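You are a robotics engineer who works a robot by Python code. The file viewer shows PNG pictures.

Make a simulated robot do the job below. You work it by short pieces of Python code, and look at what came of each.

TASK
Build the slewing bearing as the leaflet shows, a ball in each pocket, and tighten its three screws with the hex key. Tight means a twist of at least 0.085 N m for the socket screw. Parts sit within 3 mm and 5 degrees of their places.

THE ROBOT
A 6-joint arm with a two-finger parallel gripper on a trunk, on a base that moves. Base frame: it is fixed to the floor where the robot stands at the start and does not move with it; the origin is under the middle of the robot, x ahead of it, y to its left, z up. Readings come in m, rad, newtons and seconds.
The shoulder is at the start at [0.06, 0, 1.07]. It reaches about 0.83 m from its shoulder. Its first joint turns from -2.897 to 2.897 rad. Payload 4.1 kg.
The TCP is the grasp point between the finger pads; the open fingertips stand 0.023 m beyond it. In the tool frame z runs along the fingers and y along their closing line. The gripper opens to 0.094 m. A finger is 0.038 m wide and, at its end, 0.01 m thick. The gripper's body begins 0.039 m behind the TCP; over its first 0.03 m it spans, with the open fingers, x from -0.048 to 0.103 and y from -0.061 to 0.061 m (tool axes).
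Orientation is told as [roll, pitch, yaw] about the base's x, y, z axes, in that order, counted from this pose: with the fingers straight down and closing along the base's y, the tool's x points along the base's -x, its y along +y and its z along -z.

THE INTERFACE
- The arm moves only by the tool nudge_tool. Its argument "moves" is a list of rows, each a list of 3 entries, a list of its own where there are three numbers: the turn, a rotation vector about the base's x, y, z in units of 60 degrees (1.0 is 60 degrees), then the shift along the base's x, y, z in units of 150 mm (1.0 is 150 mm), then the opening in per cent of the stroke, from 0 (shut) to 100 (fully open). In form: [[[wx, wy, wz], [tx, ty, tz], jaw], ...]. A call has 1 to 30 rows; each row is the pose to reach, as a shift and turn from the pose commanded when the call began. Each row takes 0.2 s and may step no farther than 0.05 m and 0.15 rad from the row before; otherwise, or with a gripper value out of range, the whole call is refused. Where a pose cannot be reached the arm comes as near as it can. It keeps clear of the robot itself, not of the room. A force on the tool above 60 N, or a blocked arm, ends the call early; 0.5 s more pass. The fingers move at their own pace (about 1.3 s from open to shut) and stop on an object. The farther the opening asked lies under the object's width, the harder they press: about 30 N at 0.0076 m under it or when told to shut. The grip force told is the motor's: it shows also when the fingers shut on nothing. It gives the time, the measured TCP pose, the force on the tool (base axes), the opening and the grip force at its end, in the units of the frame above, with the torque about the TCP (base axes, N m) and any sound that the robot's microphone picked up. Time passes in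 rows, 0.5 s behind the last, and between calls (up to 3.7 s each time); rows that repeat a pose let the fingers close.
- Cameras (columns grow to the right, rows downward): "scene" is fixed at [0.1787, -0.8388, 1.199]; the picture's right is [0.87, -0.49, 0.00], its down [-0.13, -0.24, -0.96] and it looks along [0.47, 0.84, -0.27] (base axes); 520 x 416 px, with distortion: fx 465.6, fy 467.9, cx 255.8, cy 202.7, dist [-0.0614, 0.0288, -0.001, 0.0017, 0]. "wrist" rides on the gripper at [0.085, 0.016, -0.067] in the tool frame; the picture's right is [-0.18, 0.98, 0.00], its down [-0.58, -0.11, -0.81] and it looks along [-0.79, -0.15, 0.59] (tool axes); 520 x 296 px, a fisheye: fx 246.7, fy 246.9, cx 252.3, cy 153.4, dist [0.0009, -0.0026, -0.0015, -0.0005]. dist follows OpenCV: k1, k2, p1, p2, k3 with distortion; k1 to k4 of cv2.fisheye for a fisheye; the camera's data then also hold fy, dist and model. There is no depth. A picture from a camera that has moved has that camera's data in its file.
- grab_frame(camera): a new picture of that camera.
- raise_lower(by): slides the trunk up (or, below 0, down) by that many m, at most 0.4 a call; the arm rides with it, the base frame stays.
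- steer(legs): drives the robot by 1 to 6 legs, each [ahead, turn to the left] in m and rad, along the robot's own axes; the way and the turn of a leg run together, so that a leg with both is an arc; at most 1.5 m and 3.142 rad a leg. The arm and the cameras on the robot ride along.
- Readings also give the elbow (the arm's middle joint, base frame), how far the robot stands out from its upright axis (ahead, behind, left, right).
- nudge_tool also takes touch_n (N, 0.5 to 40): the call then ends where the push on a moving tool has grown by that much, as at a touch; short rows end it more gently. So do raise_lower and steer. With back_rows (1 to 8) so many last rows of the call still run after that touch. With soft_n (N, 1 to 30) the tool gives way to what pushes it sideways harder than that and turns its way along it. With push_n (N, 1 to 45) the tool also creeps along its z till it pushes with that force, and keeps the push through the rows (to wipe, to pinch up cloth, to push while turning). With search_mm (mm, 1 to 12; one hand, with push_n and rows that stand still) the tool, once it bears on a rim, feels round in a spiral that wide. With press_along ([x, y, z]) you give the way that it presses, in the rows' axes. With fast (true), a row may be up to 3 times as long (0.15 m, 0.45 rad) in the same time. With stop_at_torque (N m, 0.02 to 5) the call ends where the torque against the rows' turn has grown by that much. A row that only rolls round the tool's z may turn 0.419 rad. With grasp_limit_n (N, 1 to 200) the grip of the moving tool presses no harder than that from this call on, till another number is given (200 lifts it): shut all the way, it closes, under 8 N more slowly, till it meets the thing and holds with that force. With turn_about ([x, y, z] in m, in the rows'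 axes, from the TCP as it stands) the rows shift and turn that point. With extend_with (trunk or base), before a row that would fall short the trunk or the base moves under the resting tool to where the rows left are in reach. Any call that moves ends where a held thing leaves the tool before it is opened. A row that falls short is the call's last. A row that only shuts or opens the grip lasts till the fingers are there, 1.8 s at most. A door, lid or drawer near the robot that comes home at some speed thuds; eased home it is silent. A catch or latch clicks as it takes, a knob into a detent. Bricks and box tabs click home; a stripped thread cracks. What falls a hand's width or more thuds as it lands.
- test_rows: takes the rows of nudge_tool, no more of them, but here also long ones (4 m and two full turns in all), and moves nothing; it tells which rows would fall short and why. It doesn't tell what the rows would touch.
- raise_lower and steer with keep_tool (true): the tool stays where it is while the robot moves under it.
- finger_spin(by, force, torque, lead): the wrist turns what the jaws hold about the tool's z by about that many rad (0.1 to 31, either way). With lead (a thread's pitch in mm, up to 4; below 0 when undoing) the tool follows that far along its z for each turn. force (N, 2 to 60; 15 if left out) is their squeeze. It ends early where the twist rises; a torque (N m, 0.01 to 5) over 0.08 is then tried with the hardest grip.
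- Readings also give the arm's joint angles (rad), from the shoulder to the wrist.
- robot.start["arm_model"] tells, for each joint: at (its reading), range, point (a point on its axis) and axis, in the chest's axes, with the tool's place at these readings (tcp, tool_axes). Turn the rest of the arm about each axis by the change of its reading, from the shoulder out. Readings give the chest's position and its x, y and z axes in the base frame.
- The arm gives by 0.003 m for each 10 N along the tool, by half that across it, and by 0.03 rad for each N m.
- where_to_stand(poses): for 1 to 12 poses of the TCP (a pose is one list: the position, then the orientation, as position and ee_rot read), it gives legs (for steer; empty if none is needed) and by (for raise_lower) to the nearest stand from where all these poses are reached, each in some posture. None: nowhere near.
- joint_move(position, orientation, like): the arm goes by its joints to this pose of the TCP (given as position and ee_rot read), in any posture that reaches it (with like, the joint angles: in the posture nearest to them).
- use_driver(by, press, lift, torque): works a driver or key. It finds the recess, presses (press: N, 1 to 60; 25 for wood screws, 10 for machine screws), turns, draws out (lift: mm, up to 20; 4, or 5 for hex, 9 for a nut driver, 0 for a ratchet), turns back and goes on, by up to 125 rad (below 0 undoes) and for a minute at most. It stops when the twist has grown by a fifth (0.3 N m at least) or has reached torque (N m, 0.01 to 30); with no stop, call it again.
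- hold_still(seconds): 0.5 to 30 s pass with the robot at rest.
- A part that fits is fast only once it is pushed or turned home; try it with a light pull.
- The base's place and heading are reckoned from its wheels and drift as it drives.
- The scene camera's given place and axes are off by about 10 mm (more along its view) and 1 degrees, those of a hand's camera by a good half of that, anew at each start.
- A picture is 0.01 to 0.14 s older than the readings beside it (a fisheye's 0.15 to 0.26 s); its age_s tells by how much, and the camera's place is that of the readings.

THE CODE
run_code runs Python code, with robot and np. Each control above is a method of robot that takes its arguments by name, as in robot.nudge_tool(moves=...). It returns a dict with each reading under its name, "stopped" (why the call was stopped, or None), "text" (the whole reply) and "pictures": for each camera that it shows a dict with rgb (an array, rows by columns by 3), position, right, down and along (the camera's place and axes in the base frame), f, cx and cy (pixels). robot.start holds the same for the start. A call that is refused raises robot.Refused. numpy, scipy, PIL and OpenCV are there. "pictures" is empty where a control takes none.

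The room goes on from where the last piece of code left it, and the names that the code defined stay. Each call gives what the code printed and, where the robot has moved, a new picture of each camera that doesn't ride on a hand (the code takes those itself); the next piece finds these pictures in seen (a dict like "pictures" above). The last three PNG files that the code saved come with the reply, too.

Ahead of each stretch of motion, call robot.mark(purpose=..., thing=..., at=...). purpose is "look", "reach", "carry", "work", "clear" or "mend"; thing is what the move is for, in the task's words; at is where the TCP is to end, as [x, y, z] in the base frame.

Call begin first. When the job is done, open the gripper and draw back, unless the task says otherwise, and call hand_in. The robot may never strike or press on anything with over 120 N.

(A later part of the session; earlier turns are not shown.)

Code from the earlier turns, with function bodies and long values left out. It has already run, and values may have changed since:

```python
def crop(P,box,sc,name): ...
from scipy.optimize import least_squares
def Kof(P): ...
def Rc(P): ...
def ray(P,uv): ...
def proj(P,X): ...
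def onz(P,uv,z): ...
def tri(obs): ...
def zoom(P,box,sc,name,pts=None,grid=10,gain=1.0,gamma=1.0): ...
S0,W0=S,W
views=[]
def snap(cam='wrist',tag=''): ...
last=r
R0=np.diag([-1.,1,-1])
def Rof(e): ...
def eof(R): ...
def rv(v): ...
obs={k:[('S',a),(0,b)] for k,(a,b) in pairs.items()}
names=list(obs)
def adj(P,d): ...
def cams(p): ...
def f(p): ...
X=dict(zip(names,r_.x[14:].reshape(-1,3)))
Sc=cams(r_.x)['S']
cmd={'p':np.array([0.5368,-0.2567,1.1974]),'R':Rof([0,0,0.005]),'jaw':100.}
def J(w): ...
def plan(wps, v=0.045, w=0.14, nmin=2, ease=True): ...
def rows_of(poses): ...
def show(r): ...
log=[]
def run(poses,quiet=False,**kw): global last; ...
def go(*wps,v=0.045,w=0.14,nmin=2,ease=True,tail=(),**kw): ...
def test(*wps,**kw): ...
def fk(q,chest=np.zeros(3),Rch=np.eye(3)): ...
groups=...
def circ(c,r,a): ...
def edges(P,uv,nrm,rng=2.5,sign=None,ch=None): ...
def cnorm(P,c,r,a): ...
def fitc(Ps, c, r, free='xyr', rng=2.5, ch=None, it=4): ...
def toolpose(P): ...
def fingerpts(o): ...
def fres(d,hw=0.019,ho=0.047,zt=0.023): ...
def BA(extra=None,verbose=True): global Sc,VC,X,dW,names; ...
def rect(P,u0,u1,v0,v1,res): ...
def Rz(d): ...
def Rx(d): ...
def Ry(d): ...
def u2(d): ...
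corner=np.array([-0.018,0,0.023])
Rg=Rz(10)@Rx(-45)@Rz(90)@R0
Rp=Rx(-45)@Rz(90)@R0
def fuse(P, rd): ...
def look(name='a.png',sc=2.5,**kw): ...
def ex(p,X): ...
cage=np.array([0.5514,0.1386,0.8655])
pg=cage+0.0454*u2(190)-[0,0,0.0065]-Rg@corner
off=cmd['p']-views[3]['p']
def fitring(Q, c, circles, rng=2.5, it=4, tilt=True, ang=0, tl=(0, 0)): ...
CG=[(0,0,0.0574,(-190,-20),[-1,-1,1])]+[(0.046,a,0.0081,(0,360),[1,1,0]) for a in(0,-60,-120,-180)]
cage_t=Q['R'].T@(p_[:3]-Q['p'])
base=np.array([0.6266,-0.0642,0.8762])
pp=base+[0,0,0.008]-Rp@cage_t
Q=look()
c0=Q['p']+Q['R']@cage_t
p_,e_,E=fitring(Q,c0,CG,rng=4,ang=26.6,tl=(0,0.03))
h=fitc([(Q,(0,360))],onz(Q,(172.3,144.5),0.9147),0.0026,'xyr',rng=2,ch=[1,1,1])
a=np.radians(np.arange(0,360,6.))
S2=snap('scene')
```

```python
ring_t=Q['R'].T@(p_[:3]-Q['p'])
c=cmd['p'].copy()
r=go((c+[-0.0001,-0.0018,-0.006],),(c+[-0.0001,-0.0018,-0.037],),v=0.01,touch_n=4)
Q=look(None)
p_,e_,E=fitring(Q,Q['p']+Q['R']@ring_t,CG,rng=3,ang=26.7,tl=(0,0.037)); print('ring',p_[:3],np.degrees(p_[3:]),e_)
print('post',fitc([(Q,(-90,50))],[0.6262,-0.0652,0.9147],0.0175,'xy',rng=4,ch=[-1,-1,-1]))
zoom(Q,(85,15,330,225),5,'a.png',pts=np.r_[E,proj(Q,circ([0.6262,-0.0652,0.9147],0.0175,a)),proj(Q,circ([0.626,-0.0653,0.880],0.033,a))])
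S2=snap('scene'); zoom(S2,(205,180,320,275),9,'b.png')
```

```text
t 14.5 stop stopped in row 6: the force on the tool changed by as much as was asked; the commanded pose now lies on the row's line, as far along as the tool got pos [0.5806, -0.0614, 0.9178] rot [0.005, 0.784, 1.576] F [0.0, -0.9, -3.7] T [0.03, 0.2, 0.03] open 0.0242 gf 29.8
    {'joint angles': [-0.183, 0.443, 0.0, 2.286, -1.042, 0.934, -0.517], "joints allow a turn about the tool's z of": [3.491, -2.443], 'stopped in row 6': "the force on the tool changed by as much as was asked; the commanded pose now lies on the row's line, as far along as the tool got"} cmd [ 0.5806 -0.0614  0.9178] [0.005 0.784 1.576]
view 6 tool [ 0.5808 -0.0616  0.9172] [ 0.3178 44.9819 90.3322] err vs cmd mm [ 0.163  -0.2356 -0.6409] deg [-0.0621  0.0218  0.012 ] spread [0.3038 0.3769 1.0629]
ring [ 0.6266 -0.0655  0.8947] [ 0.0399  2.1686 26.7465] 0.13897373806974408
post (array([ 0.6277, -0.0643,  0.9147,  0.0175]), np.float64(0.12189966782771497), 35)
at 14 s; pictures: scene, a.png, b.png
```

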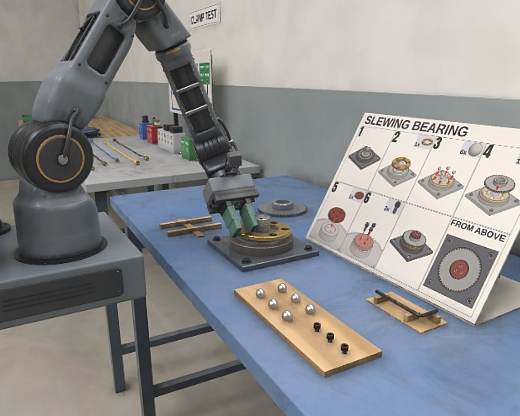

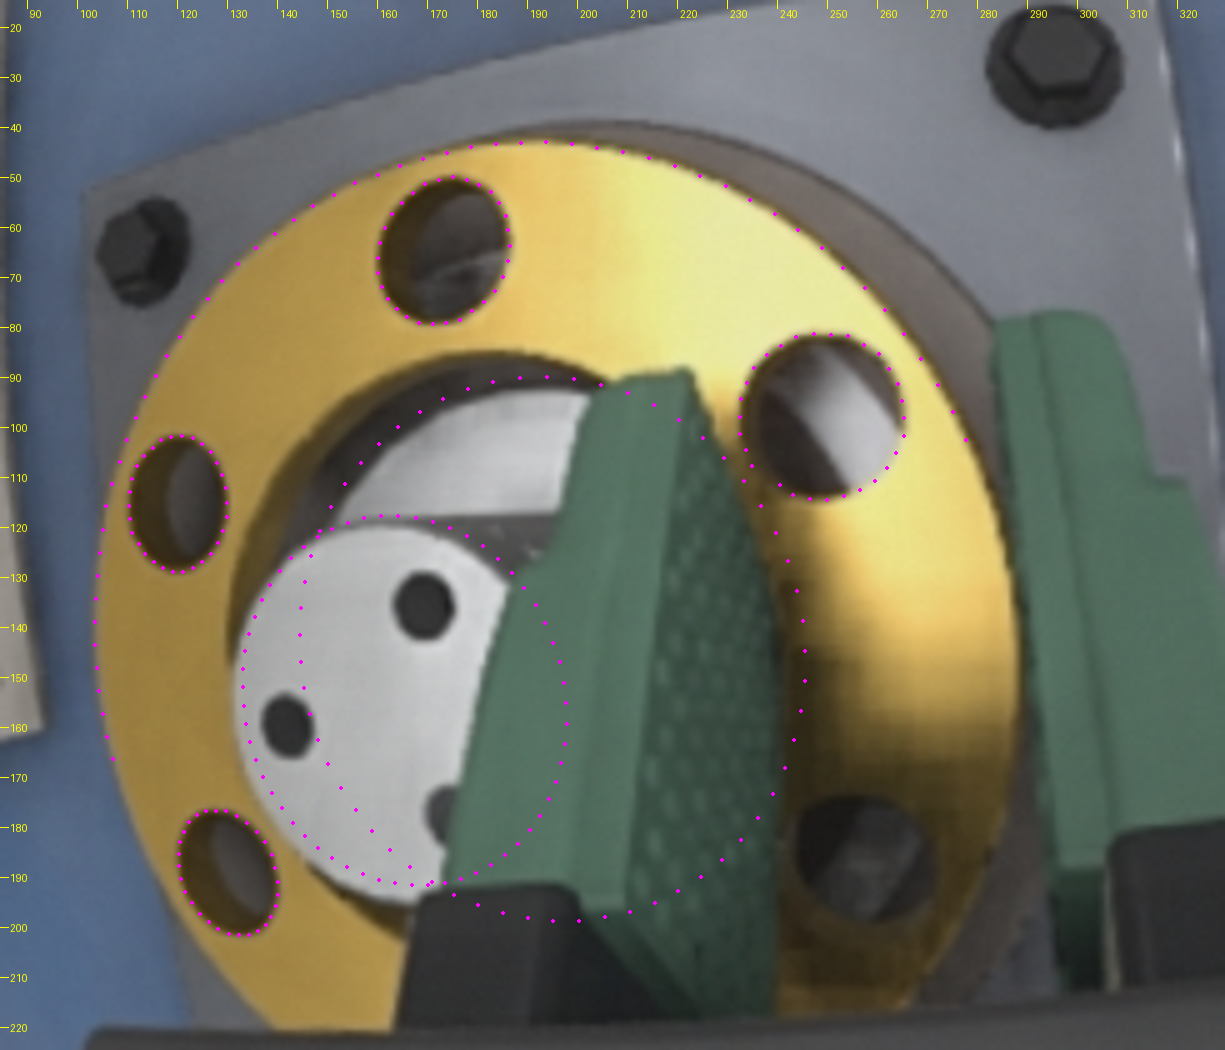

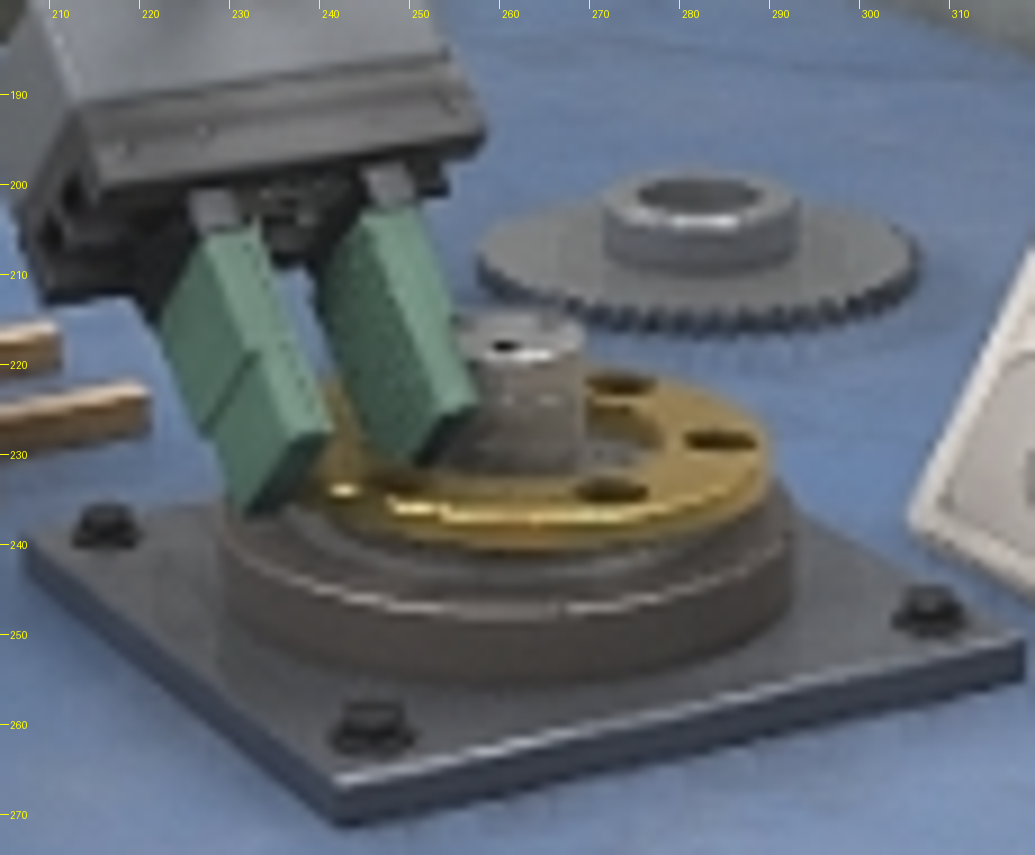

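```python
print(last['text'])
Q5=adj(views[5],dW); Q6=Q
hA=fitc([(Q6,(0,360))],onz(Q6,(142,160),0.9147),0.003,'xyr',rng=2,ch=[1,1,1]); hB=fitc([(Q6,(0,360))],onz(Q6,(169.3,135.5),0.9147),0.003,'xyr',rng=2,ch=[1,1,1]); print(hA,hB,np.linalg.norm(hA[0][:3]-hB[0][:3]))
uA6=proj(Q6,hA[0][:3]); uB6=proj(Q6,hB[0][:3]); uA5=proj(Q5,h[0][:3]); print(uA6,uB6,uA5)
print(tri([(Q5,uA5),(Q6,uA6)]), tri([(Q5,uA5),(Q6,uA6),(VC[1],(387.5,33.8))]),tri([(Q6,uB6),(VC[1],(383.4,24.5)),(Sc,(260.5,218))]))
print('post',fitc([(Q6,(-110,90))],[0.6277,-0.0643,0.9147],0.0175,'xyr',rng=2,ch=[-1,-1,-1]))
print('post',fitc([(Q6,(-110,90)),(Q5,(-90,50))],[0.6277,-0.0643,0.9147],0.0175,'xyzr',rng=3,ch=[-1,-1,-1]))
print('boss',fitc([(Q6,(-90,-30))],[0.6265,-0.0648,0.880],0.032,'r',rng=3,ch=[-1,-1,-1]))
print('round',fitc([(Q6,(-170,-95))],[0.6265,-0.0648,0.8762],0.066,'r',rng=4))
print('bore',fitc([(Q6,(-90,-10))],p_[:3]-[0,0,0.0007],0.034,'r',rng=3,ch=[1,1,0]))
```

```text
time_s: 14.5
position: [0.5806, -0.0614, 0.9178]
ee_rot: [0.005, 0.784, 1.576]
wrist_force: [0.0, -0.9, -3.7]
ft_torque: [0.03, 0.2, 0.03]
opening: 0.0242
gripper_force: 29.8
joint angles: [-0.183, 0.443, 0.0, 2.286, -1.042, 0.934, -0.517]
elbow: [0.415, 0.0324, 1.3365]
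joints allow a turn about the tool's z of: [3.491, -2.443]
trunk travel left (down, up): [-0.5, 0.09]
robot x, y, heading: [0.1924, 0.0004, 0.007]
stands out: [0.442, 0.255, 0.271, 0.268]
chest position: [0.1921, 0.0005, 1.0695]
chest axes: [[1.0, 0.005, -0.0002], [-0.005, 1.0, 0.0], [0.0002, 0.0, 1.0]]
stopped in row 6: the force on the tool changed by as much as was asked; the commanded pose now lies on the row's line, as far along as the tool got
(array([ 0.6387, -0.0644,  0.9147,  0.0031]), np.float64(0.05693850463236433), 90) (array([ 0.6213, -0.0737,  0.9147,  0.0032]), np.float64(0.07656439805321189), 90) 0.019755253251673877
[142.0153 159.8812] [169.2962 135.8165] [172.4612 144.7755]
(array([ 0.6324, -0.0657,  0.9239]), [array([0.3, 0.6]), array([-0.3, -0.7])]) (array([ 0.6356, -0.0654,  0.9193]), [array([-0.9,  0.9]), array([-0.3, -1. ]), array([-0. , -0.4])]) (array([ 0.6208, -0.0734,  0.9161]), [array([-0.4,  0.8]), array([-0.3, -0.2]), array([-0. , -0.1])])
post (array([ 0.6272, -0.0641,  0.9147,  0.0179]), np.float64(0.16145550236612932), 50)
post (array([ 0.6225, -0.065 ,  0.9226,  0.0166]), np.float64(0.2118585111071863), 85)
boss (array([ 0.6265, -0.0648,  0.88  ,  0.0316]), np.float64(0.16853372769635744), 14)
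round (array([ 0.6265, -0.0648,  0.8762,  0.0665]), np.float64(0.43193561883105175), 17)
bore (array([ 0.6266, -0.0655,  0.894 ,  0.0343]), np.float64(0.2077211551461335), 20)
at 14 s; pictures: none, as the robot has not moved
```

```python
import re
def run(poses,quiet=False,**kw):
    global last
    while poses:
        part,poses=poses[:30],poses[30:]
        r=robot.nudge_tool(moves=rows_of(part),**kw); last=r
        m=re.search(r'stopped in row (\d+)',r['stopped'] or '')
        if m and 'lies on the row' in r['stopped']:
            i=int(m.group(1))-1; a=part[i-1][0] if i else cmd['p']; b=part[i][0]; d=b-a
            pf=(np.array(r['position'])+fk(r['joint angles'],np.array(r['chest position']),np.array(r['chest axes']).T)[0])/2
            t=(pf-a)@d/max(d@d,1e-12)
            cmd.update(p=a+t*d,R=part[i][1],jaw=part[i][2]); poses=[]
        elif r['stopped'] or any(k in kw for k in('push_n','soft_n','search_mm')):
            cmd.update(p=np.array(r['position']),R=Rof(r['ee_rot']),jaw=part[-1][2]); poses=[]
        else: cmd.update(p=part[-1][0],R=part[-1][1],jaw=part[-1][2])
        log.append((dict(cmd),{k:v for k,v in r.items() if k!='pictures'}))
    if not quiet: show(r)
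    return r
cmd.update(p=np.array([0.5809,-0.062,0.9175]),R=Rp)
c=cmd['p'].copy()
r=go((c+[0,0.001,-0.003],),(c+[0,0.001,-0.012],),v=0.002,ease=False,touch_n=4)
Q=look(None)
p_,e_,E=fitring(Q,Q['p']+Q['R']@ring_t,CG,rng=3,ang=26.7,tl=(0,0.037)); print('ring',p_[:3],np.degrees(p_[3:]),e_)
zoom(Q,(85,15,330,225),5,'a.png',pts=np.r_[E])
S2=snap('scene'); zoom(S2,(205,180,320,275),9,'b.png')
```

```text
t 15.8 stop stopped in row 4: the force on the tool changed by as much as was asked; the commanded pose now lies on the row's line, as far along as the tool got pos [0.5807, -0.0608, 0.9141] rot [0.005, 0.784, 1.576] F [-0.4, 0.8, -3.2] T [0.01, 0.16, -0.03] open 0.0242 gf 30.2
    {'joint angles': [-0.187, 0.454, 0.0, 2.285, -1.045, 0.93, -0.506], "joints allow a turn about the tool's z of": [3.491, -2.443], 'stopped in row 4': "the force on the tool changed by as much as was asked; the commanded pose now lies on the row's line, as far along as the tool got"} cmd [ 0.5809 -0.061   0.9137] [-0.      0.7854  1.5708]
view 7 tool [ 0.5809 -0.0607  0.9134] [ 0.3737 44.9569 90.4033] err vs cmd mm [ 0.0358  0.29   -0.2763] deg [0.0422 0.2645 0.1392] spread [1.0928 0.5029 1.2755]
ring [ 0.6267 -0.0645  0.891 ] [ 0.0206  2.2077 26.7449] 0.14124407405351008
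at 16 s; pictures: scene, a.png, b.png
```

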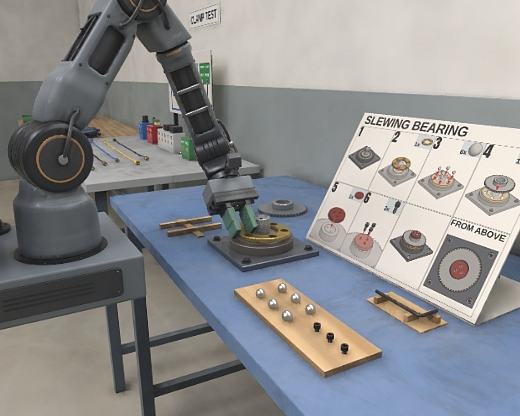

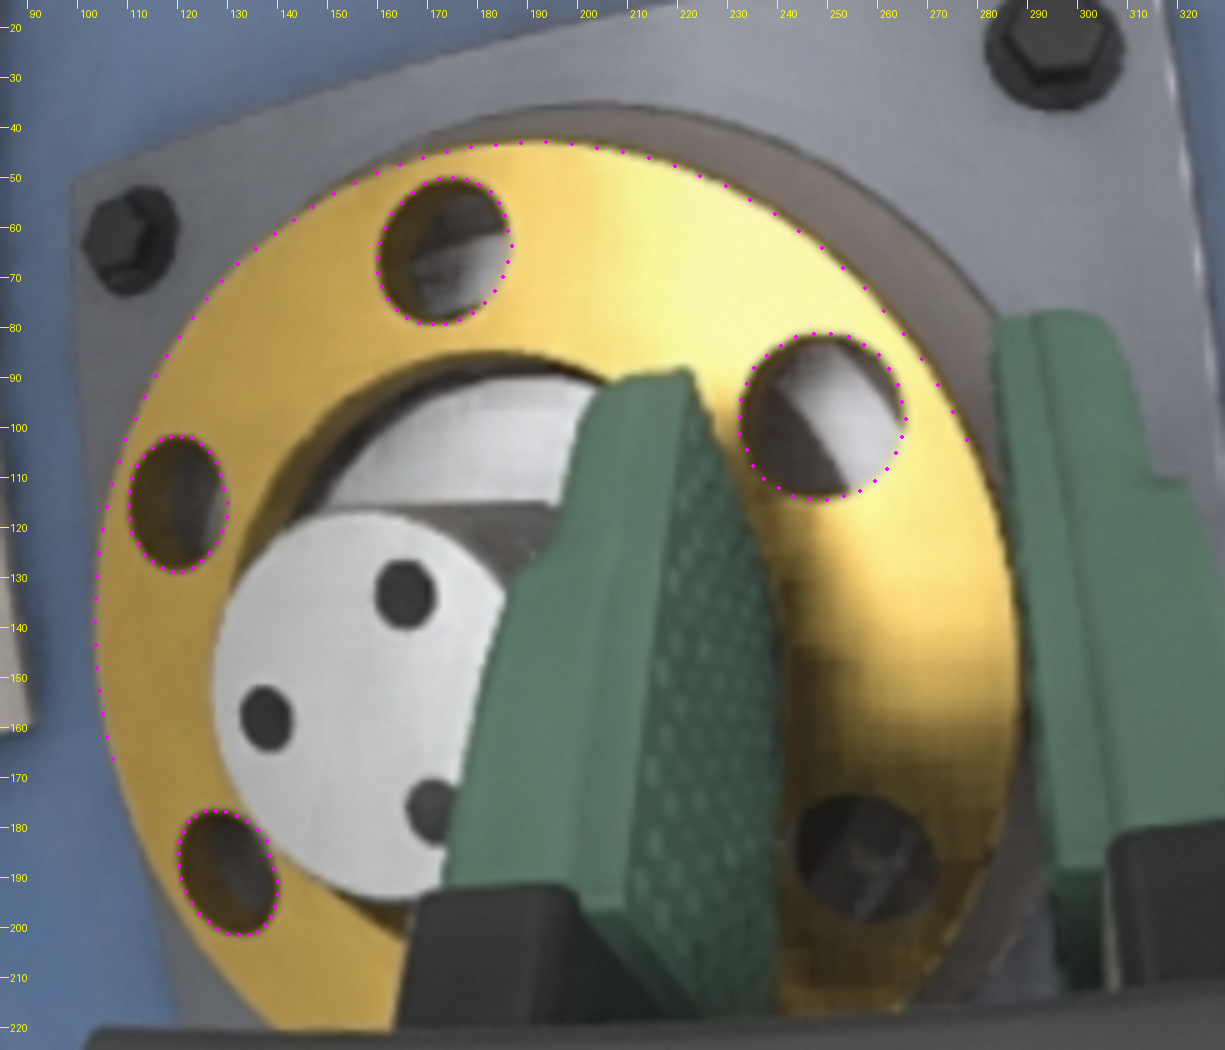

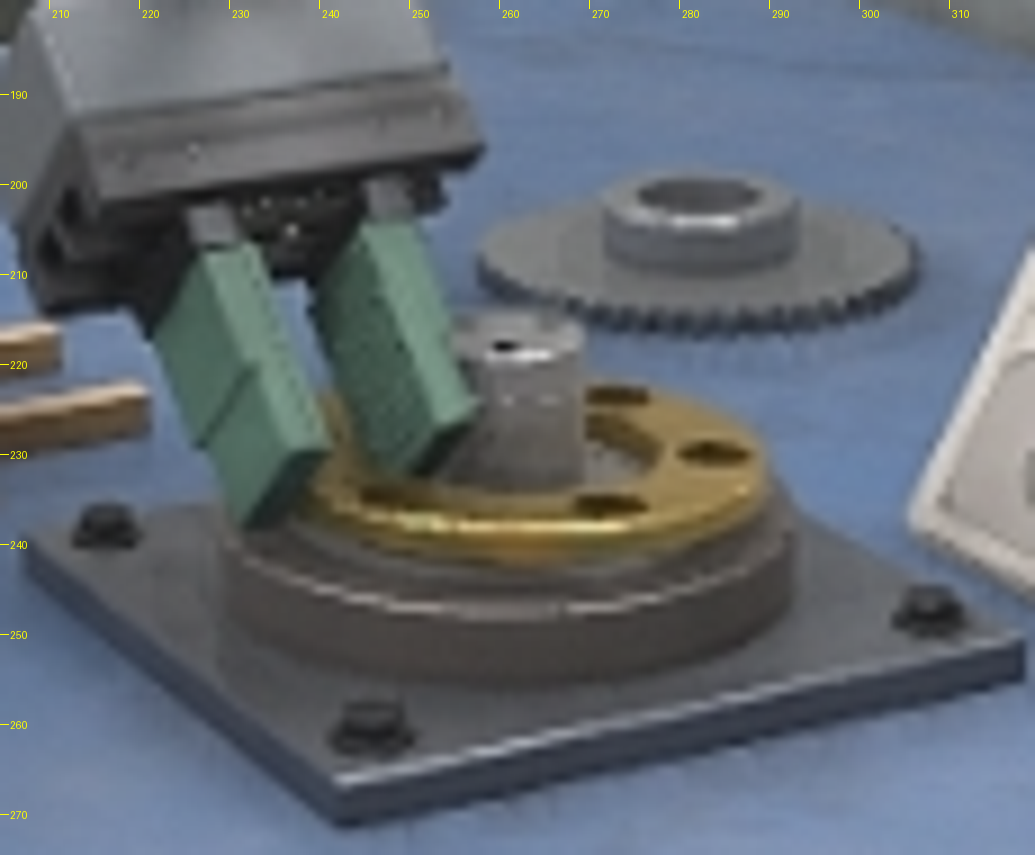

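```python
Q7=Q
def hole(Qx,uv,z=0.916,r=0.003,ar=(0,360),ch=[1,1,1]):
    f_=fitc([(Qx,ar)],onz(Qx,uv,z),r,'xyr',rng=1.5,ch=ch); return tuple(proj(Qx,f_[0][:3]))
obs['pA']=[(1,(387.5,33.8)),(5,tuple(uA5)),(6,tuple(uA6)),(7,hole(Q7,(138,158.3)))]
obs['pB']=[(1,(383.4,24.5)),(6,tuple(uB6)),(7,hole(Q7,(165.7,133.3))),('S',(260.5,218))]
obs['pC']=[(1,(394,24.9)),(7,(171.3,177))]
groups.append(['pA','pB','pC','post'])
obs['plate_br']+=[(5,(124.5,57)),(6,(100.8,52.5)),(7,(98.7,50.5))]
obs['plate_fr']+=[(5,(309.5,21.3))]
obs['btop_fr']=[(2,(75.8,83.8)),(5,(293.3,37.3)),(6,(296,24)),('S',(246,258))]
obs['btop_br']=[(6,(110,65)),(7,(107,63)),(1,(336,49)),('S',(307.7,245.3))]
groups.append(['btop_fr','btop_br'])
def BA(extra=None,verbose=True,sp=0.0005):
    global X,Sc,dW,VC,names
    names=list(obs); used=sorted({c for k in names for c,_ in obs[k] if c!='S'}); nv=len(used); n0=15+6*nv
    def cams(p):
        c={'S':adj(S0,p[:6])}
        for j,i in enumerate(used): c[i]=adj(adj(views[i],p[6:12]),p[15+6*j:21+6*j])
        c[0]['position']=c[0]['position']+np.r_[p[12:14],0]
        return c
    p0=np.zeros(n0); p0[6:12]=dW; p0[14]=0.018
    c0=cams(p0); c0['S']=Sc; X0=np.array([tri([(c0[c],uv) for c,uv in obs[k]])[0] for k in names])
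    by={}
    for i,k in enumerate(names):
        for c,uv in obs[k]: by.setdefault(c,[]).append((i,uv))
    def f(p):
        c=cams(p); X=p[n0:].reshape(-1,3); e=[]
        for cc,l in by.items(): e+=list(((proj(c[cc],X[[i for i,_ in l]])-np.array([u for _,u in l]))/0.35).ravel())
        for g in groups:
            z=X[[names.index(k) for k in g],2]; e+=list((z-z.mean())/0.0004)
        e+=list(p[:3]/0.01)+list(p[3:6]/0.012)+list(p[6:9]/0.008)+list(p[9:12]/0.01)+list(p[12:14]/0.003)
        e+=list((p[15:n0].reshape(-1,6)/np.array([sp]*3+[.0015]*3)).ravel())
        e+=list(fres(p[6:12],p[14])/0.4)
        if extra: e+=list(extra(p,dict(zip(names,X))))
        return np.array(e)
    r_=least_squares(f,np.r_[p0,X0.ravel()],loss='soft_l1',f_scale=2,x_scale=0.001,max_nfev=40)
    X=dict(zip(names,r_.x[n0:].reshape(-1,3))); VC=cams(r_.x); Sc=VC['S']; dW=r_.x[6:12]
    print('cost',r_.cost,'S',r_.x[:6],'W',dW,r_.x[12:15],'fing',fres(dW,r_.x[14]))
    for j,i in enumerate(used): print('view',i,1000*Rc(views[i])@r_.x[15+6*j:18+6*j],1000*r_.x[18+6*j:21+6*j])
    for k in names:
        e=[np.linalg.norm(proj(VC[c],X[k])-uv) for c,uv in obs[k]]
        if verbose: print(k,X[k],np.round(e,1))
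BA(ex); V=VC
pc=(X['pA']+X['pB']+X['pC'])/3; print(pc,[np.linalg.norm(X[k]-pc) for k in('pA','pB','pC')])
print('race out',fitc([(V[2],(70,310)),(V[1],(-90,90)),(V[5],(-45,35))],base,0.050,'xyzr',rng=3,ch=[-1,-1,-1]))
print('boss',fitc([(V[2],(200,290)),(V[1],(-190,0)),(V[6],(-90,-30)),(V[7],(-90,-30))],base+[0,0,.004],0.032,'xyzr',rng=3,ch=[-1,-1,-1]))
p_,e_,E=fitring(V[7],p_[:3],CG,rng=3,ang=26.7,tl=(0,0.037)); print('ring',p_[:3],np.degrees(p_[3:]),e_)
```

```text
cost 75.93601158595311 S [-0.0024  0.0082 -0.0023  0.0068  0.0009  0.0049] W [-0.0021 -0.0021  0.0087  0.0044 -0.0115  0.0044] [0.0002 0.0004 0.0181] fing [-0.2603 -0.4118  0.0847  0.6401 -0.0019  0.0472  0.1565 -0.1096  0.1005 -0.4512 -0.2658  0.0902]
view 0 [0.0067 0.0087 0.3178] [-1.198  -0.5799  0.571 ]
view 1 [-0.0665 -0.0721 -0.5537] [ 0.9599 -0.616  -0.6365]
view 2 [-1.6289  0.0522  0.5704] [ 1.1473  0.8958 -0.7096]
view 3 [ 0.1536 -0.4288  0.6826] [ 0.956  -1.0104  2.6018]
view 5 [0.4238 0.5059 0.2562] [-0.3916 -0.5116 -0.5123]
view 6 [ 0.4482 -0.0893 -0.9764] [-0.5465 -0.1224 -0.0014]
view 7 [ 0.0896  0.2191 -0.0503] [-0.3117  0.1386 -0.0425]
plate_fr [ 0.5393 -0.1463  0.8571] [0.3 0.5 0.6 0.3]
plate_fl [0.5444 0.022  0.8571] [0.3 0.4 0.2]
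plate_br [ 0.7078 -0.1513  0.8573] [0.6 0.8 0.4 0.1 0.5 0.2]
bolt_fr [ 0.5532 -0.1334  0.8648] [0.4 0.5]
bolt_fl [0.5572 0.005  0.8648] [0.2 0.2]
bolt_br [ 0.6905 -0.1372  0.8648] [0.3 0.4 0.1]
cap [0.7304 0.3008 0.854 ] [0.3 0.  0.3]
cage [0.5509 0.1372 0.8642] [0.1 0.1]
b1 [ 0.5094 -0.2626  0.8617] [0.1 0.5 0.6]
b2 [ 0.5087 -0.3021  0.8614] [0.  0.1]
b3 [ 0.5078 -0.3422  0.8612] [0.2 0.3]
b4 [ 0.5503 -0.2631  0.8614] [0.3 0.3 0.1]
b5 [ 0.5486 -0.3032  0.8614] [0.1 0. ]
b6 [ 0.5471 -0.3437  0.8612] [0.2 0.2]
s1 [ 0.5263 -0.3881  0.8626] [0.2 0.3]
s2 [ 0.5251 -0.4182  0.8626] [0.1 0.2]
s3 [ 0.5243 -0.4483  0.8627] [0.1 0.1]
tray_fl [ 0.487  -0.215   0.8529] [0.1 0.3 0.4]
tray_fr [ 0.4796 -0.4671  0.8532] [0.2 0.3]
tray_br [ 0.5685 -0.4701  0.8535] [0.4 0.5 0.3]
tray_bl [ 0.5763 -0.2168  0.8532] [0.5 1.2 0.4]
key_long [ 0.6713 -0.3494  0.8621] [0.3 0.1 0.3]
key_short [ 0.7015 -0.4441  0.8623] [0.2 0.3 0.3]
key_bend [ 0.6703 -0.4402  0.8621] [0.1 0.3 0.4]
post [ 0.6254 -0.0645  0.917 ] [0.4 0.1]
boss [ 0.6255 -0.0651  0.8793] [0.2 0.2]
gearhub [0.8178 0.1537 0.8704] [0.3 0.4 0.5]
leaf_l [ 0.7398 -0.0622  0.8501] [0.5 0.3 0.2]
leaf_r [ 0.7346 -0.4841  0.8505] [0.4 0.5 0.4 0.5]
h1 [0.558  0.0927 0.8671] [0.1 0.1 0.7 0.1]
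h2 [0.5941 0.1214 0.8668] [0.3 0.1 0.2 0.2 0.4]
h3 [0.5874 0.1669 0.8672] [0.3 0.3 0.1 0.1]
h4 [0.5446 0.1839 0.8673] [0.2 0.1 0.3]
plate_bl [0.7126 0.0177 0.8572] [0.3 1.2 0.6]
h5 [0.5083 0.1548 0.8672] [0.3 0.1]
h6 [0.5152 0.1094 0.8672] [0.2 0.1]
pA [ 0.6367 -0.0648  0.9173] [0.3 0.4 0.1 0.1]
pB [ 0.6199 -0.0738  0.9172] [0.2 0.1 0.1 0.1]
pC [ 0.6208 -0.0547  0.9172] [0.1 0. ]
btop_fr [ 0.5547 -0.1316  0.865 ] [0.1 0.2 0.3 0.2]
btop_br [ 0.6928 -0.1348  0.8646] [0.3 0.1 1.4 0.3]
[ 0.6258 -0.0644  0.9172] [np.float64(0.010895798495587543), np.float64(0.011045243699861939), np.float64(0.010951041182159749)]
race out (array([ 0.6258, -0.0646,  0.877 ,  0.0501]), np.float64(0.09110705943371321), 121)
boss (array([ 0.6253, -0.0641,  0.8802,  0.0325]), np.float64(0.1662318142330791), 87)
ring [ 0.6268 -0.0641  0.8909] [ 0.0862  2.1947 26.7539] 0.14124467453584355
at 16 s; pictures: none, as the robot has not moved
```

```python
base=np.array([0.6257,-0.0645,0.877])
c=cmd['p'].copy()
r=go((c+[-0.001,-0.0003,-0.0015],),(c+[-0.001,-0.0003,-0.008],),v=0.002,ease=False,touch_n=6)
Q=look(None)
p_,e_,E=fitring(Q,Q['p']+Q['R']@ring_t,CG,rng=3,ang=26.7,tl=(0,0.037)); print('ring',p_[:3],np.degrees(p_[3:]),e_)
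print('post',fitc([(Q,(-110,90))],[0.6257,-0.0645,0.9172],0.0175,'xy',rng=3,ch=[-1,-1,-1]))
zoom(Q,(85,15,330,225),5,'a.png',pts=np.r_[E])
S2=snap('scene'); zoom(S2,(205,180,320,275),9,'b.png')
```

```text
t 16.9 stop stopped in row 3: the force on the tool changed by as much as was asked; the commanded pose now lies on the row's line, as far along as the tool got pos [0.5806, -0.0607, 0.9141] rot [0.005, 0.784, 1.576] F [0.5, -0.1, -3.3] T [0.05, 0.16, 0.01] open 0.0242 gf 29.6
    {'joint angles': [-0.187, 0.454, 0.0, 2.285, -1.044, 0.93, -0.506], "joints allow a turn about the tool's z of": [3.491, -2.443], 'stopped in row 3': "the force on the tool changed by as much as was asked; the commanded pose now lies on the row's line, as far along as the tool got"} cmd [ 0.5799 -0.0613  0.9136] [-0.      0.7854  1.5708]
view 8 tool [ 0.5809 -0.0606  0.9133] [ 0.3828 44.949  90.3885] err vs cmd mm [ 0.9508  0.6728 -0.2625] deg [0.05  0.271 0.118] spread [1.2177 0.4515 1.2777]
ring [ 0.6267 -0.0643  0.8909] [ 0.1068  2.2505 26.7297] 0.1526527036292569
post (array([ 0.6253, -0.0648,  0.9172,  0.0175]), np.float64(0.21341565979641458), 48)
at 17 s; pictures: scene, a.png, b.png
```

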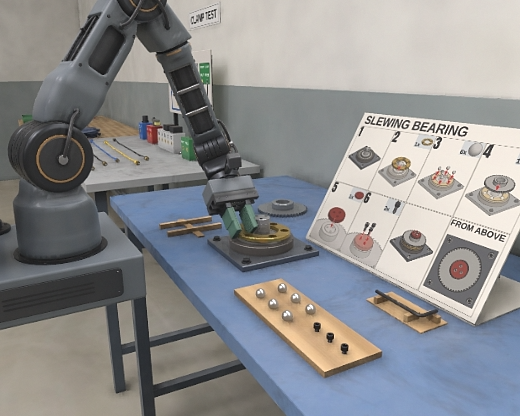

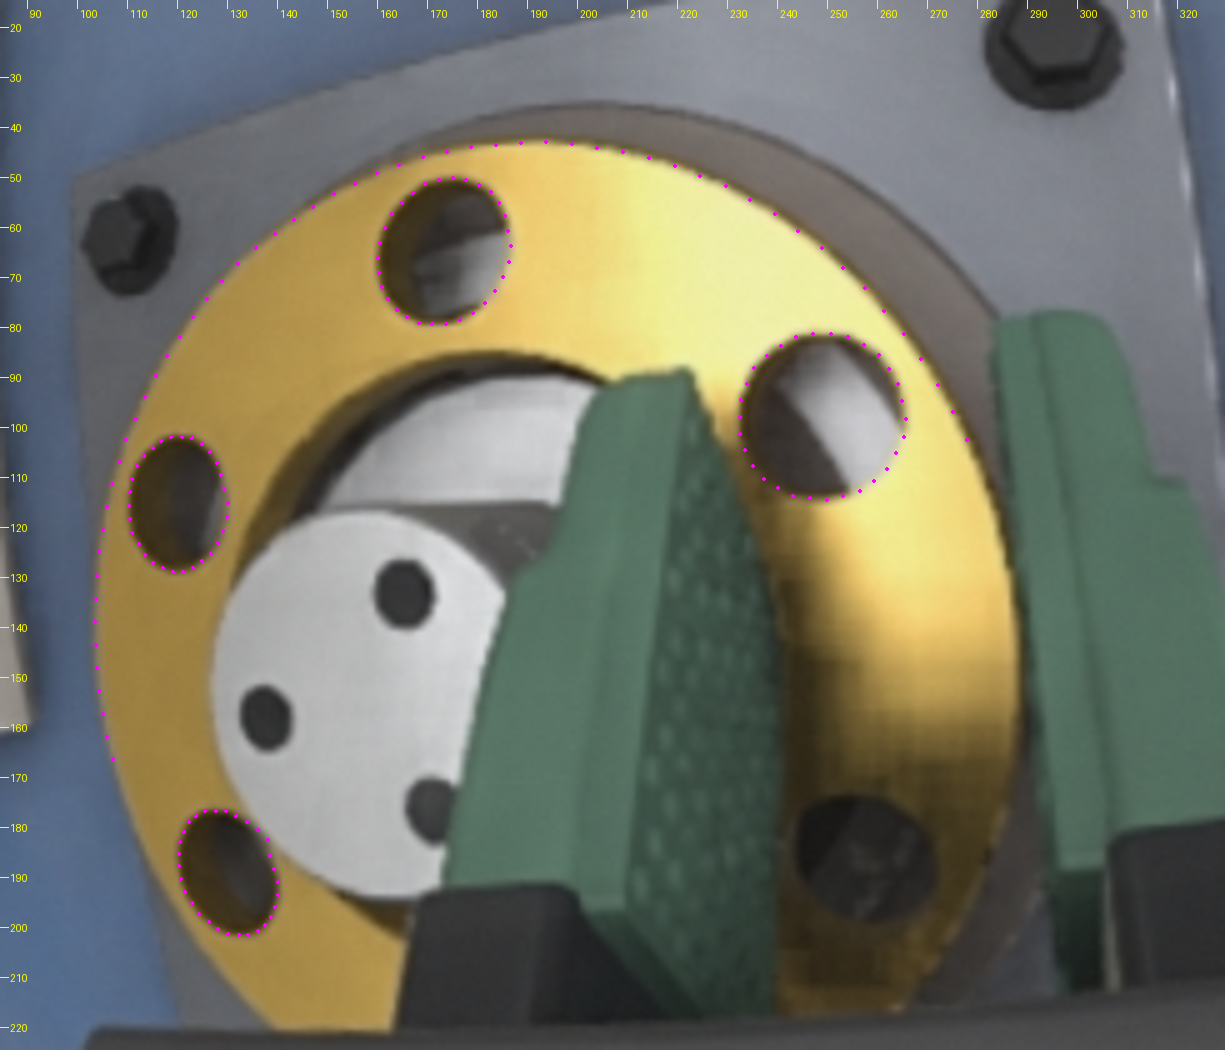

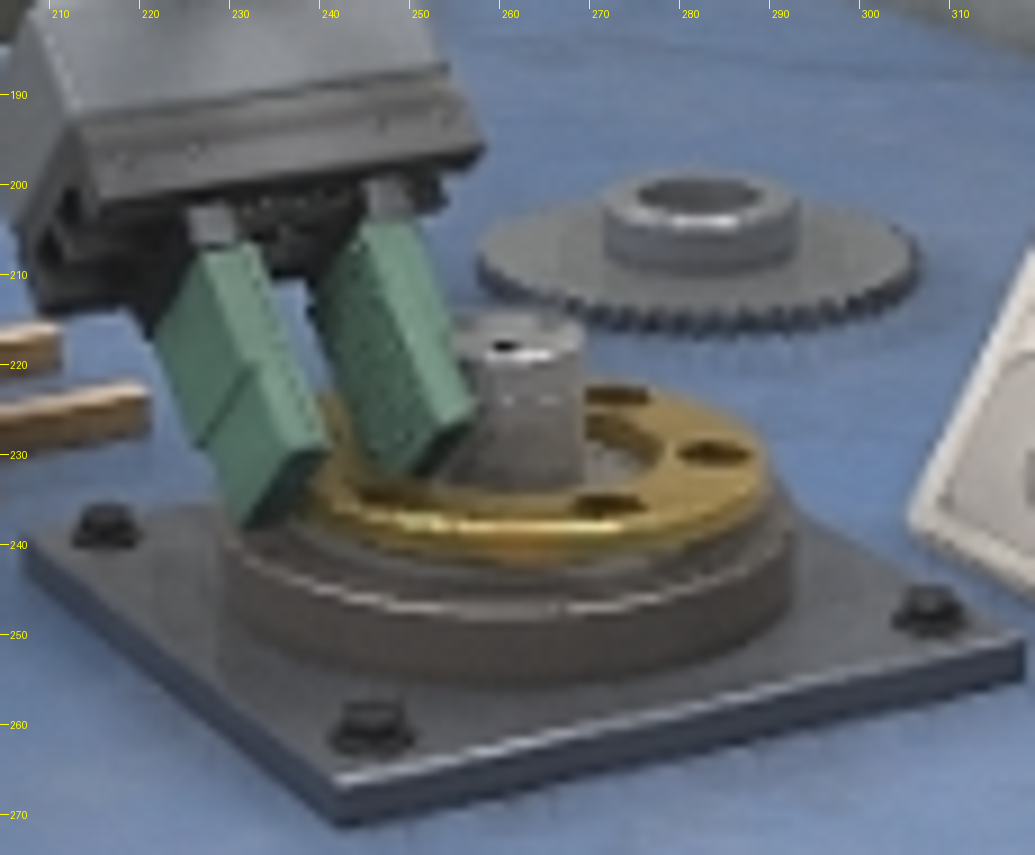

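```python
cmd['p']=np.array([0.5807,-0.061,0.9136]); c=cmd['p'].copy()
ps=[(c+d,Rp,0) for d in np.array([[-0.0014,-0.0004,0.0003],[-0.0014,-0.0004,0.0003],[-0.0014,-0.0004,-0.001],[-0.0014,-0.0004,-0.0025],[-0.0014,-0.0004,-0.004],[-0.0014,-0.0004,-0.0055],[-0.0014,-0.0004,-0.007]])]
r=run(ps,touch_n=6)
Q=look(None)
p_,e_,E=fitring(Q,Q['p']+Q['R']@ring_t,CG,rng=3,ang=26.7,tl=(0,0.037)); print('ring',p_[:3],np.degrees(p_[3:]),e_)
print('post',fitc([(Q,(-110,90))],[0.6257,-0.0645,0.9172],0.0175,'xy',rng=3,ch=[-1,-1,-1]))
zoom(Q,(85,15,330,225),5,'a.png',pts=np.r_[E])
S2=snap('scene'); zoom(S2,(205,180,320,275),9,'b.png')
```

```text
t 18.3 stop stopped in row 4: the force on the tool changed by as much as was asked; the commanded pose now lies on the row's line, as far along as the tool got pos [0.5786, -0.0611, 0.9143] rot [0.005, 0.784, 1.576] F [-0.2, 0.7, -3.2] T [0.01, 0.15, 0.0] open 0.0242 gf 30.0
    {'joint angles': [-0.187, 0.452, 0.0, 2.288, -1.045, 0.929, -0.504], "joints allow a turn about the tool's z of": [3.491, -2.443], 'stopped in row 4': "the force on the tool changed by as much as was asked; the commanded pose now lies on the row's line, as far along as the tool got"} cmd [ 0.5793 -0.0614  0.9138] [-0.      0.7854  1.5708]
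view 9 tool [ 0.5797 -0.0603  0.9136] [ 0.2882 44.9468 90.3213] err vs cmd mm [ 0.4017  1.1138 -0.2061] deg [0.0526 0.204  0.1176] spread [2.2679 1.8808 1.1374]
ring [ 0.6255 -0.064   0.8912] [ 0.1174  2.2141 26.6996] 0.15358775562162605
post (array([ 0.6256, -0.0639,  0.9172,  0.0175]), np.float64(0.20669407106618104), 50)
at 18 s; pictures: scene, a.png, b.png
```

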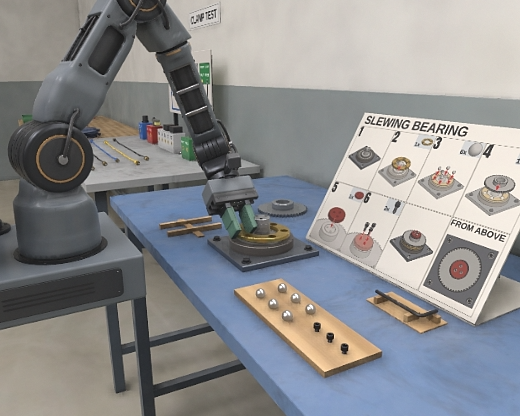

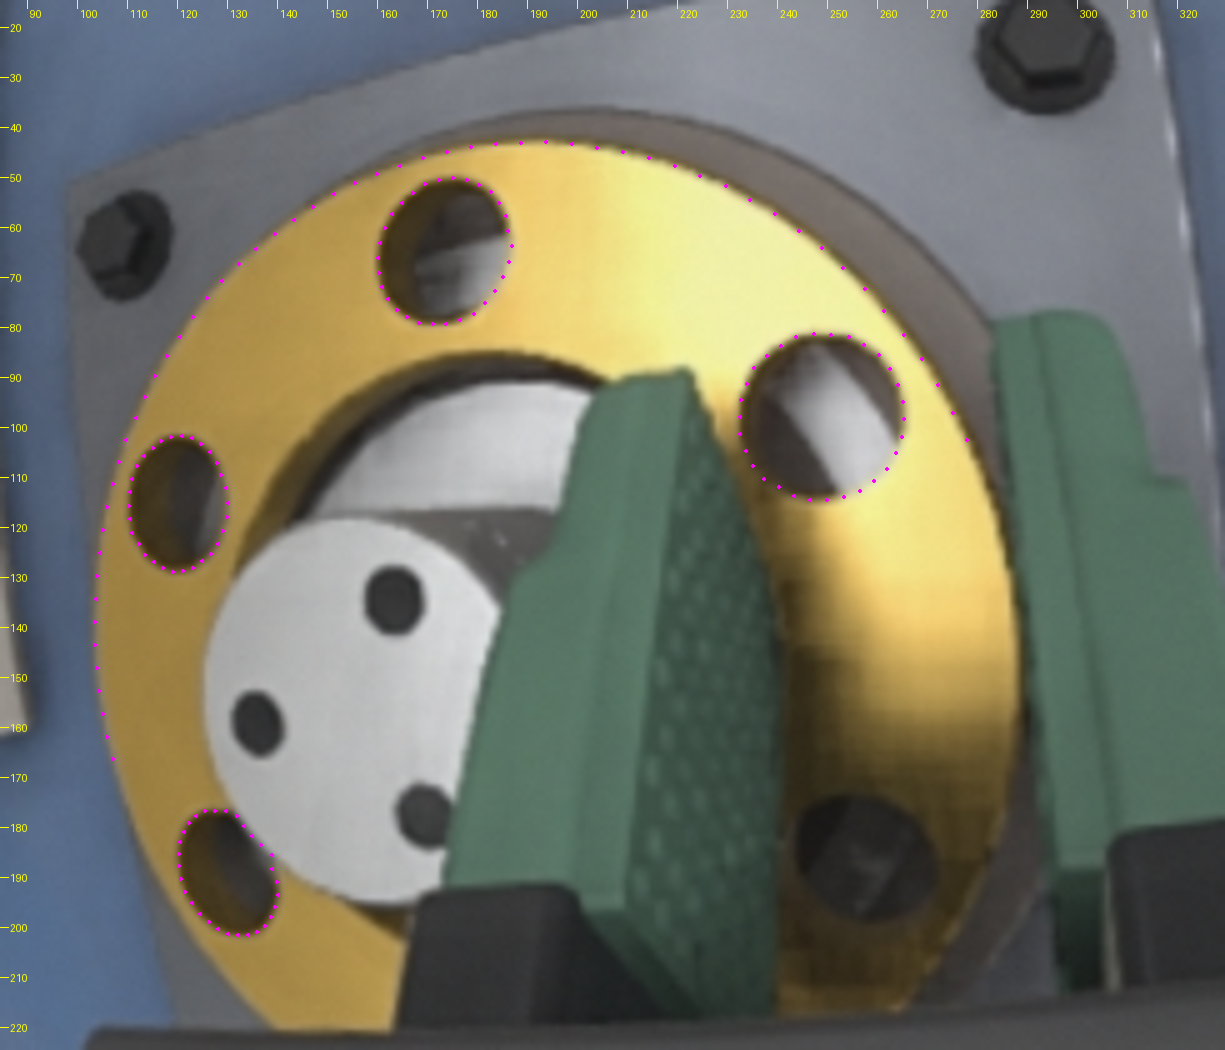

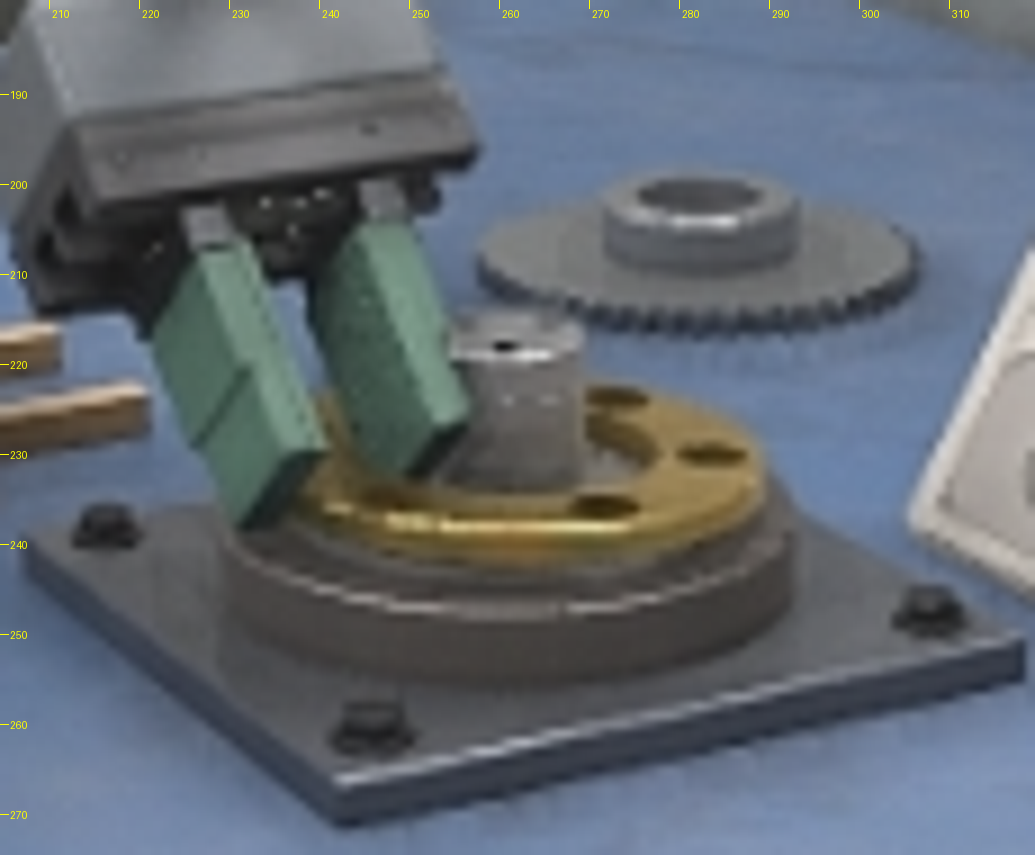

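```python
robot.mark(purpose='clear',thing='cage',at=list(cmd['p']))
c=cmd['p'].copy()
r=run([(c+[-0.0002,0,0.0003],Rp,J(0.0275)),(c+[-0.0005,0,0.0005],Rp,J(0.0275)),(c+[-0.0005,0,0.0005],Rp,J(0.0275))])
Q=look(None)
p_,e_,E=fitring(Q,[0.6257,-0.0645,0.886],CG,rng=5,ang=26.7,tl=(0,0.0),it=6); print('ring',p_[:3],np.degrees(p_[3:]),e_)
zoom(Q,(85,15,330,225),5,'a.png',pts=np.r_[E])
S2=snap('scene'); zoom(S2,(205,180,320,275),9,'b.png')
```

```text
t 19.1 stop None pos [0.5794, -0.062, 0.9143] rot [0.005, 0.784, 1.576] F [-0.8, 0.1, 0.2] T [-0.04, -0.01, -0.03] open 0.0276 gf 0.0
    {'joint angles': [-0.183, 0.449, 0.0, 2.29, -1.047, 0.93, -0.508], "joints allow a turn about the tool's z of": [3.491, -2.443]} cmd [ 0.5788 -0.0614  0.9143] [-0.      0.7854  1.5708]
view 10 tool [ 0.5794 -0.0619  0.9143] [ 0.2862 44.9607 90.2992] err vs cmd mm [ 0.6084 -0.4508 -0.0248] deg [0.0388 0.2025 0.097 ] spread [1.1184 0.4349 0.1012]
ring [ 0.6254 -0.0648  0.8849] [ 0.0591  0.0656 26.778 ] 0.13279611607870903
at 19 s; pictures: scene, a.png, b.png
```

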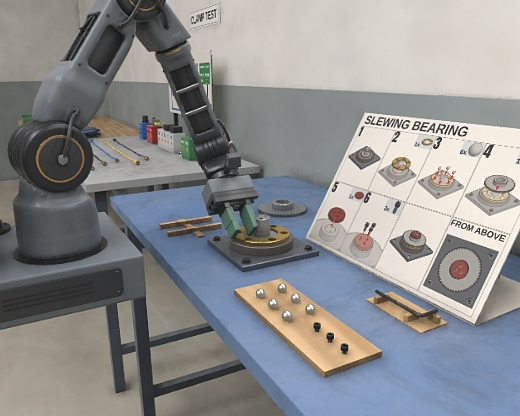

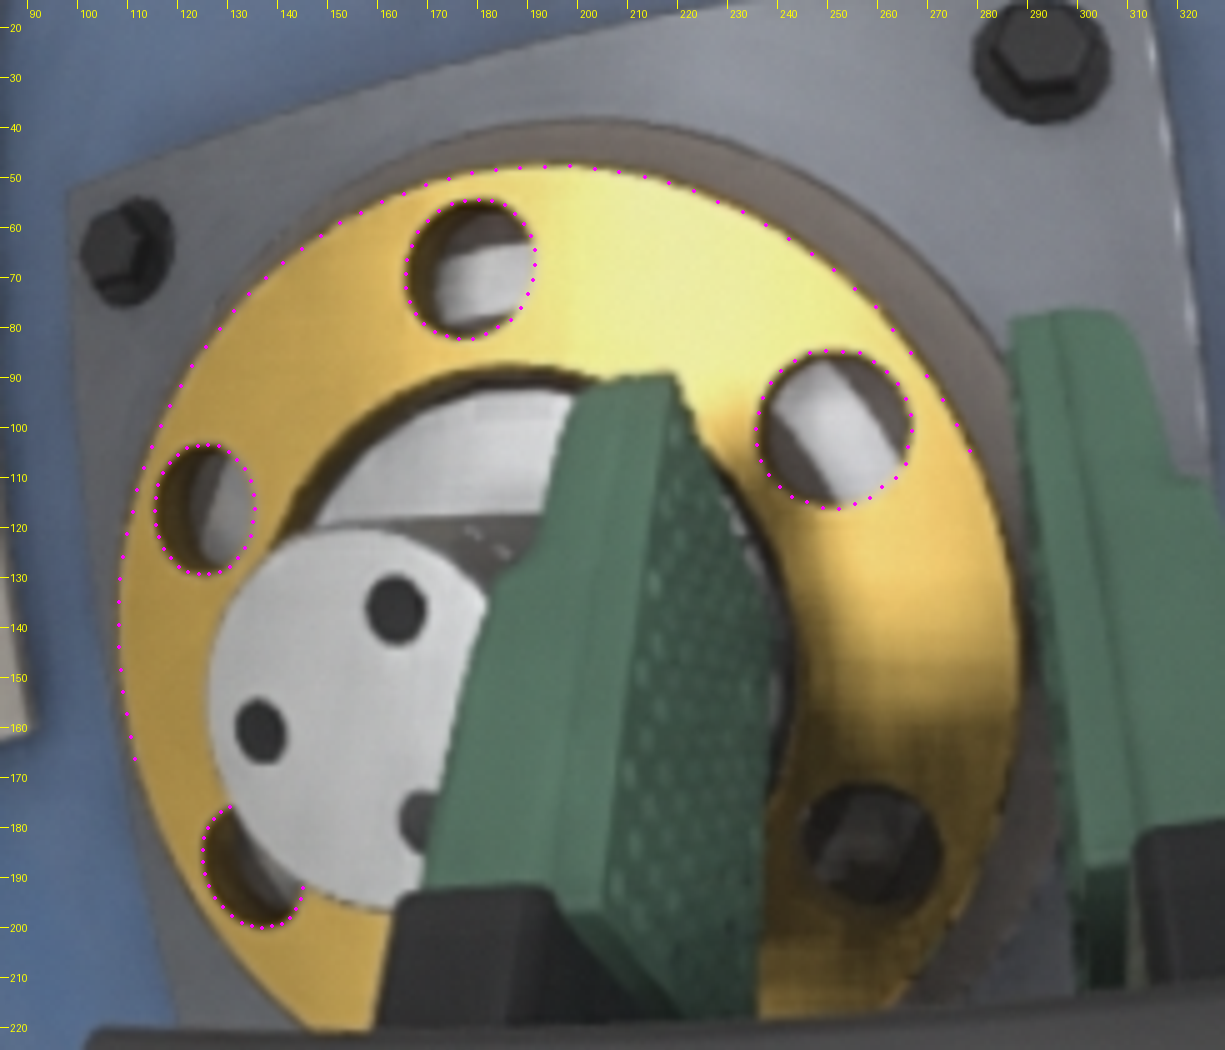

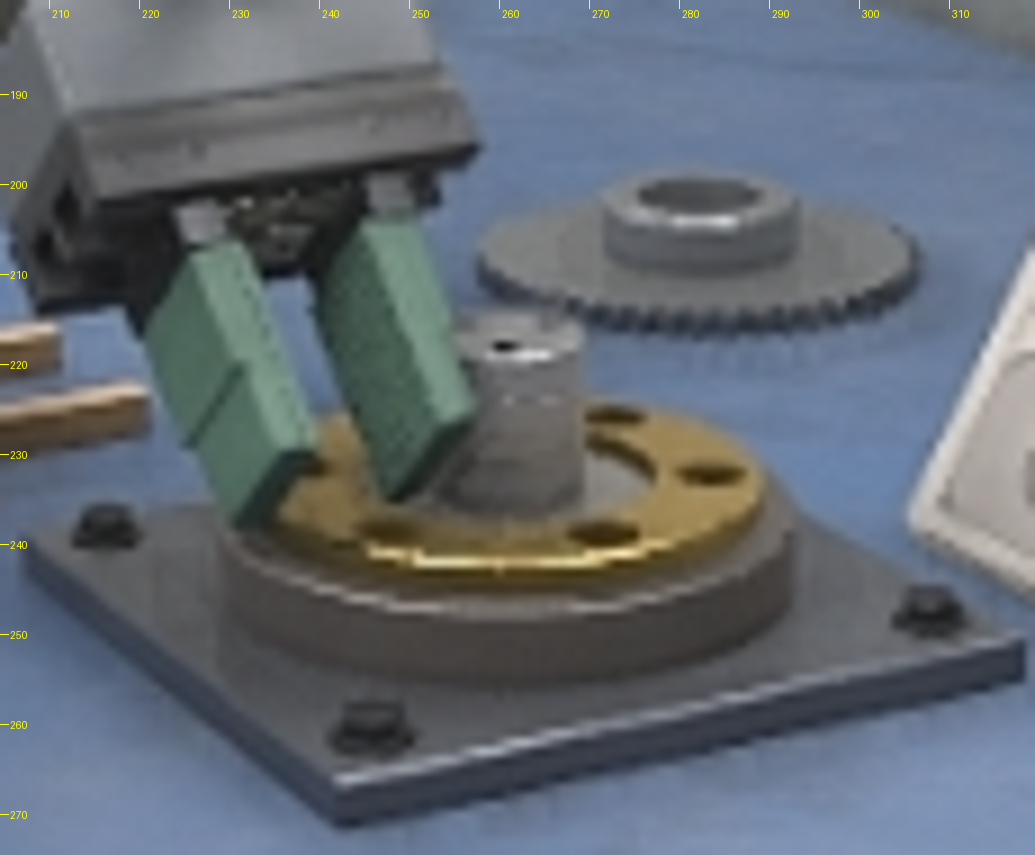

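```python
print('boss',fitc([(Q,(-90,-30)),(V[2],(200,290)),(V[1],(-190,0))],base+[0,0,.004],0.0325,'zr',rng=2,ch=[-1,-1,-1]))
c=cmd['p'].copy()
hov=np.array([X['b4'][0],X['b4'][1],0.915]); Rd=lambda y:Rz(y)@R0
wps=[(c+[-0.001,0.004,0.025],Rp,J(0.0275)),(c+[-0.012,-0.03,0.06],Rz(-15)@Rx(8)@Rp,J(0.027)),(hov+[0,0.02,0.03],Rd(5),J(0.026)),(hov,Rd(0),J(0.026))]
test(*wps)
robot.mark(purpose='reach',thing='ball',at=list(hov-[0,0,0.034]))
r=go(*wps)
Q=look(pts=proj(adj(fuse(snap(),last),dW),np.array([X['b%d'%i] for i in range(1,7)]))); views.pop(-2)
```

```text
boss (array([ 0.6257, -0.0645,  0.8802,  0.0323]), np.float64(0.17292717994967116), 73)
every row is in reach
t 22.6 stop None pos [0.5511, -0.2648, 0.915] rot [-0.003, 0.0, -0.002] F [0.5, 0.2, -0.5] T [0.01, 0.0, -0.01] open 0.0258 gf 0.0
    {'joint angles': [0.73, 0.438, 0.0, 2.049, -0.002, 0.651, -0.723], "joints allow a turn about the tool's z of": [3.665, -2.269]} cmd [ 0.5503 -0.2631  0.915 ] [ 0.  0. -0.]
view 12 tool [ 0.5508 -0.265   0.9151] [-0.1907 -0.0506 -0.067 ] err vs cmd mm [ 0.5039 -1.854   0.0969] deg [-0.1907 -0.0505 -0.0671] spread [0.5652 1.4769 0.7598]
at 23 s; pictures: scene, a.png
```

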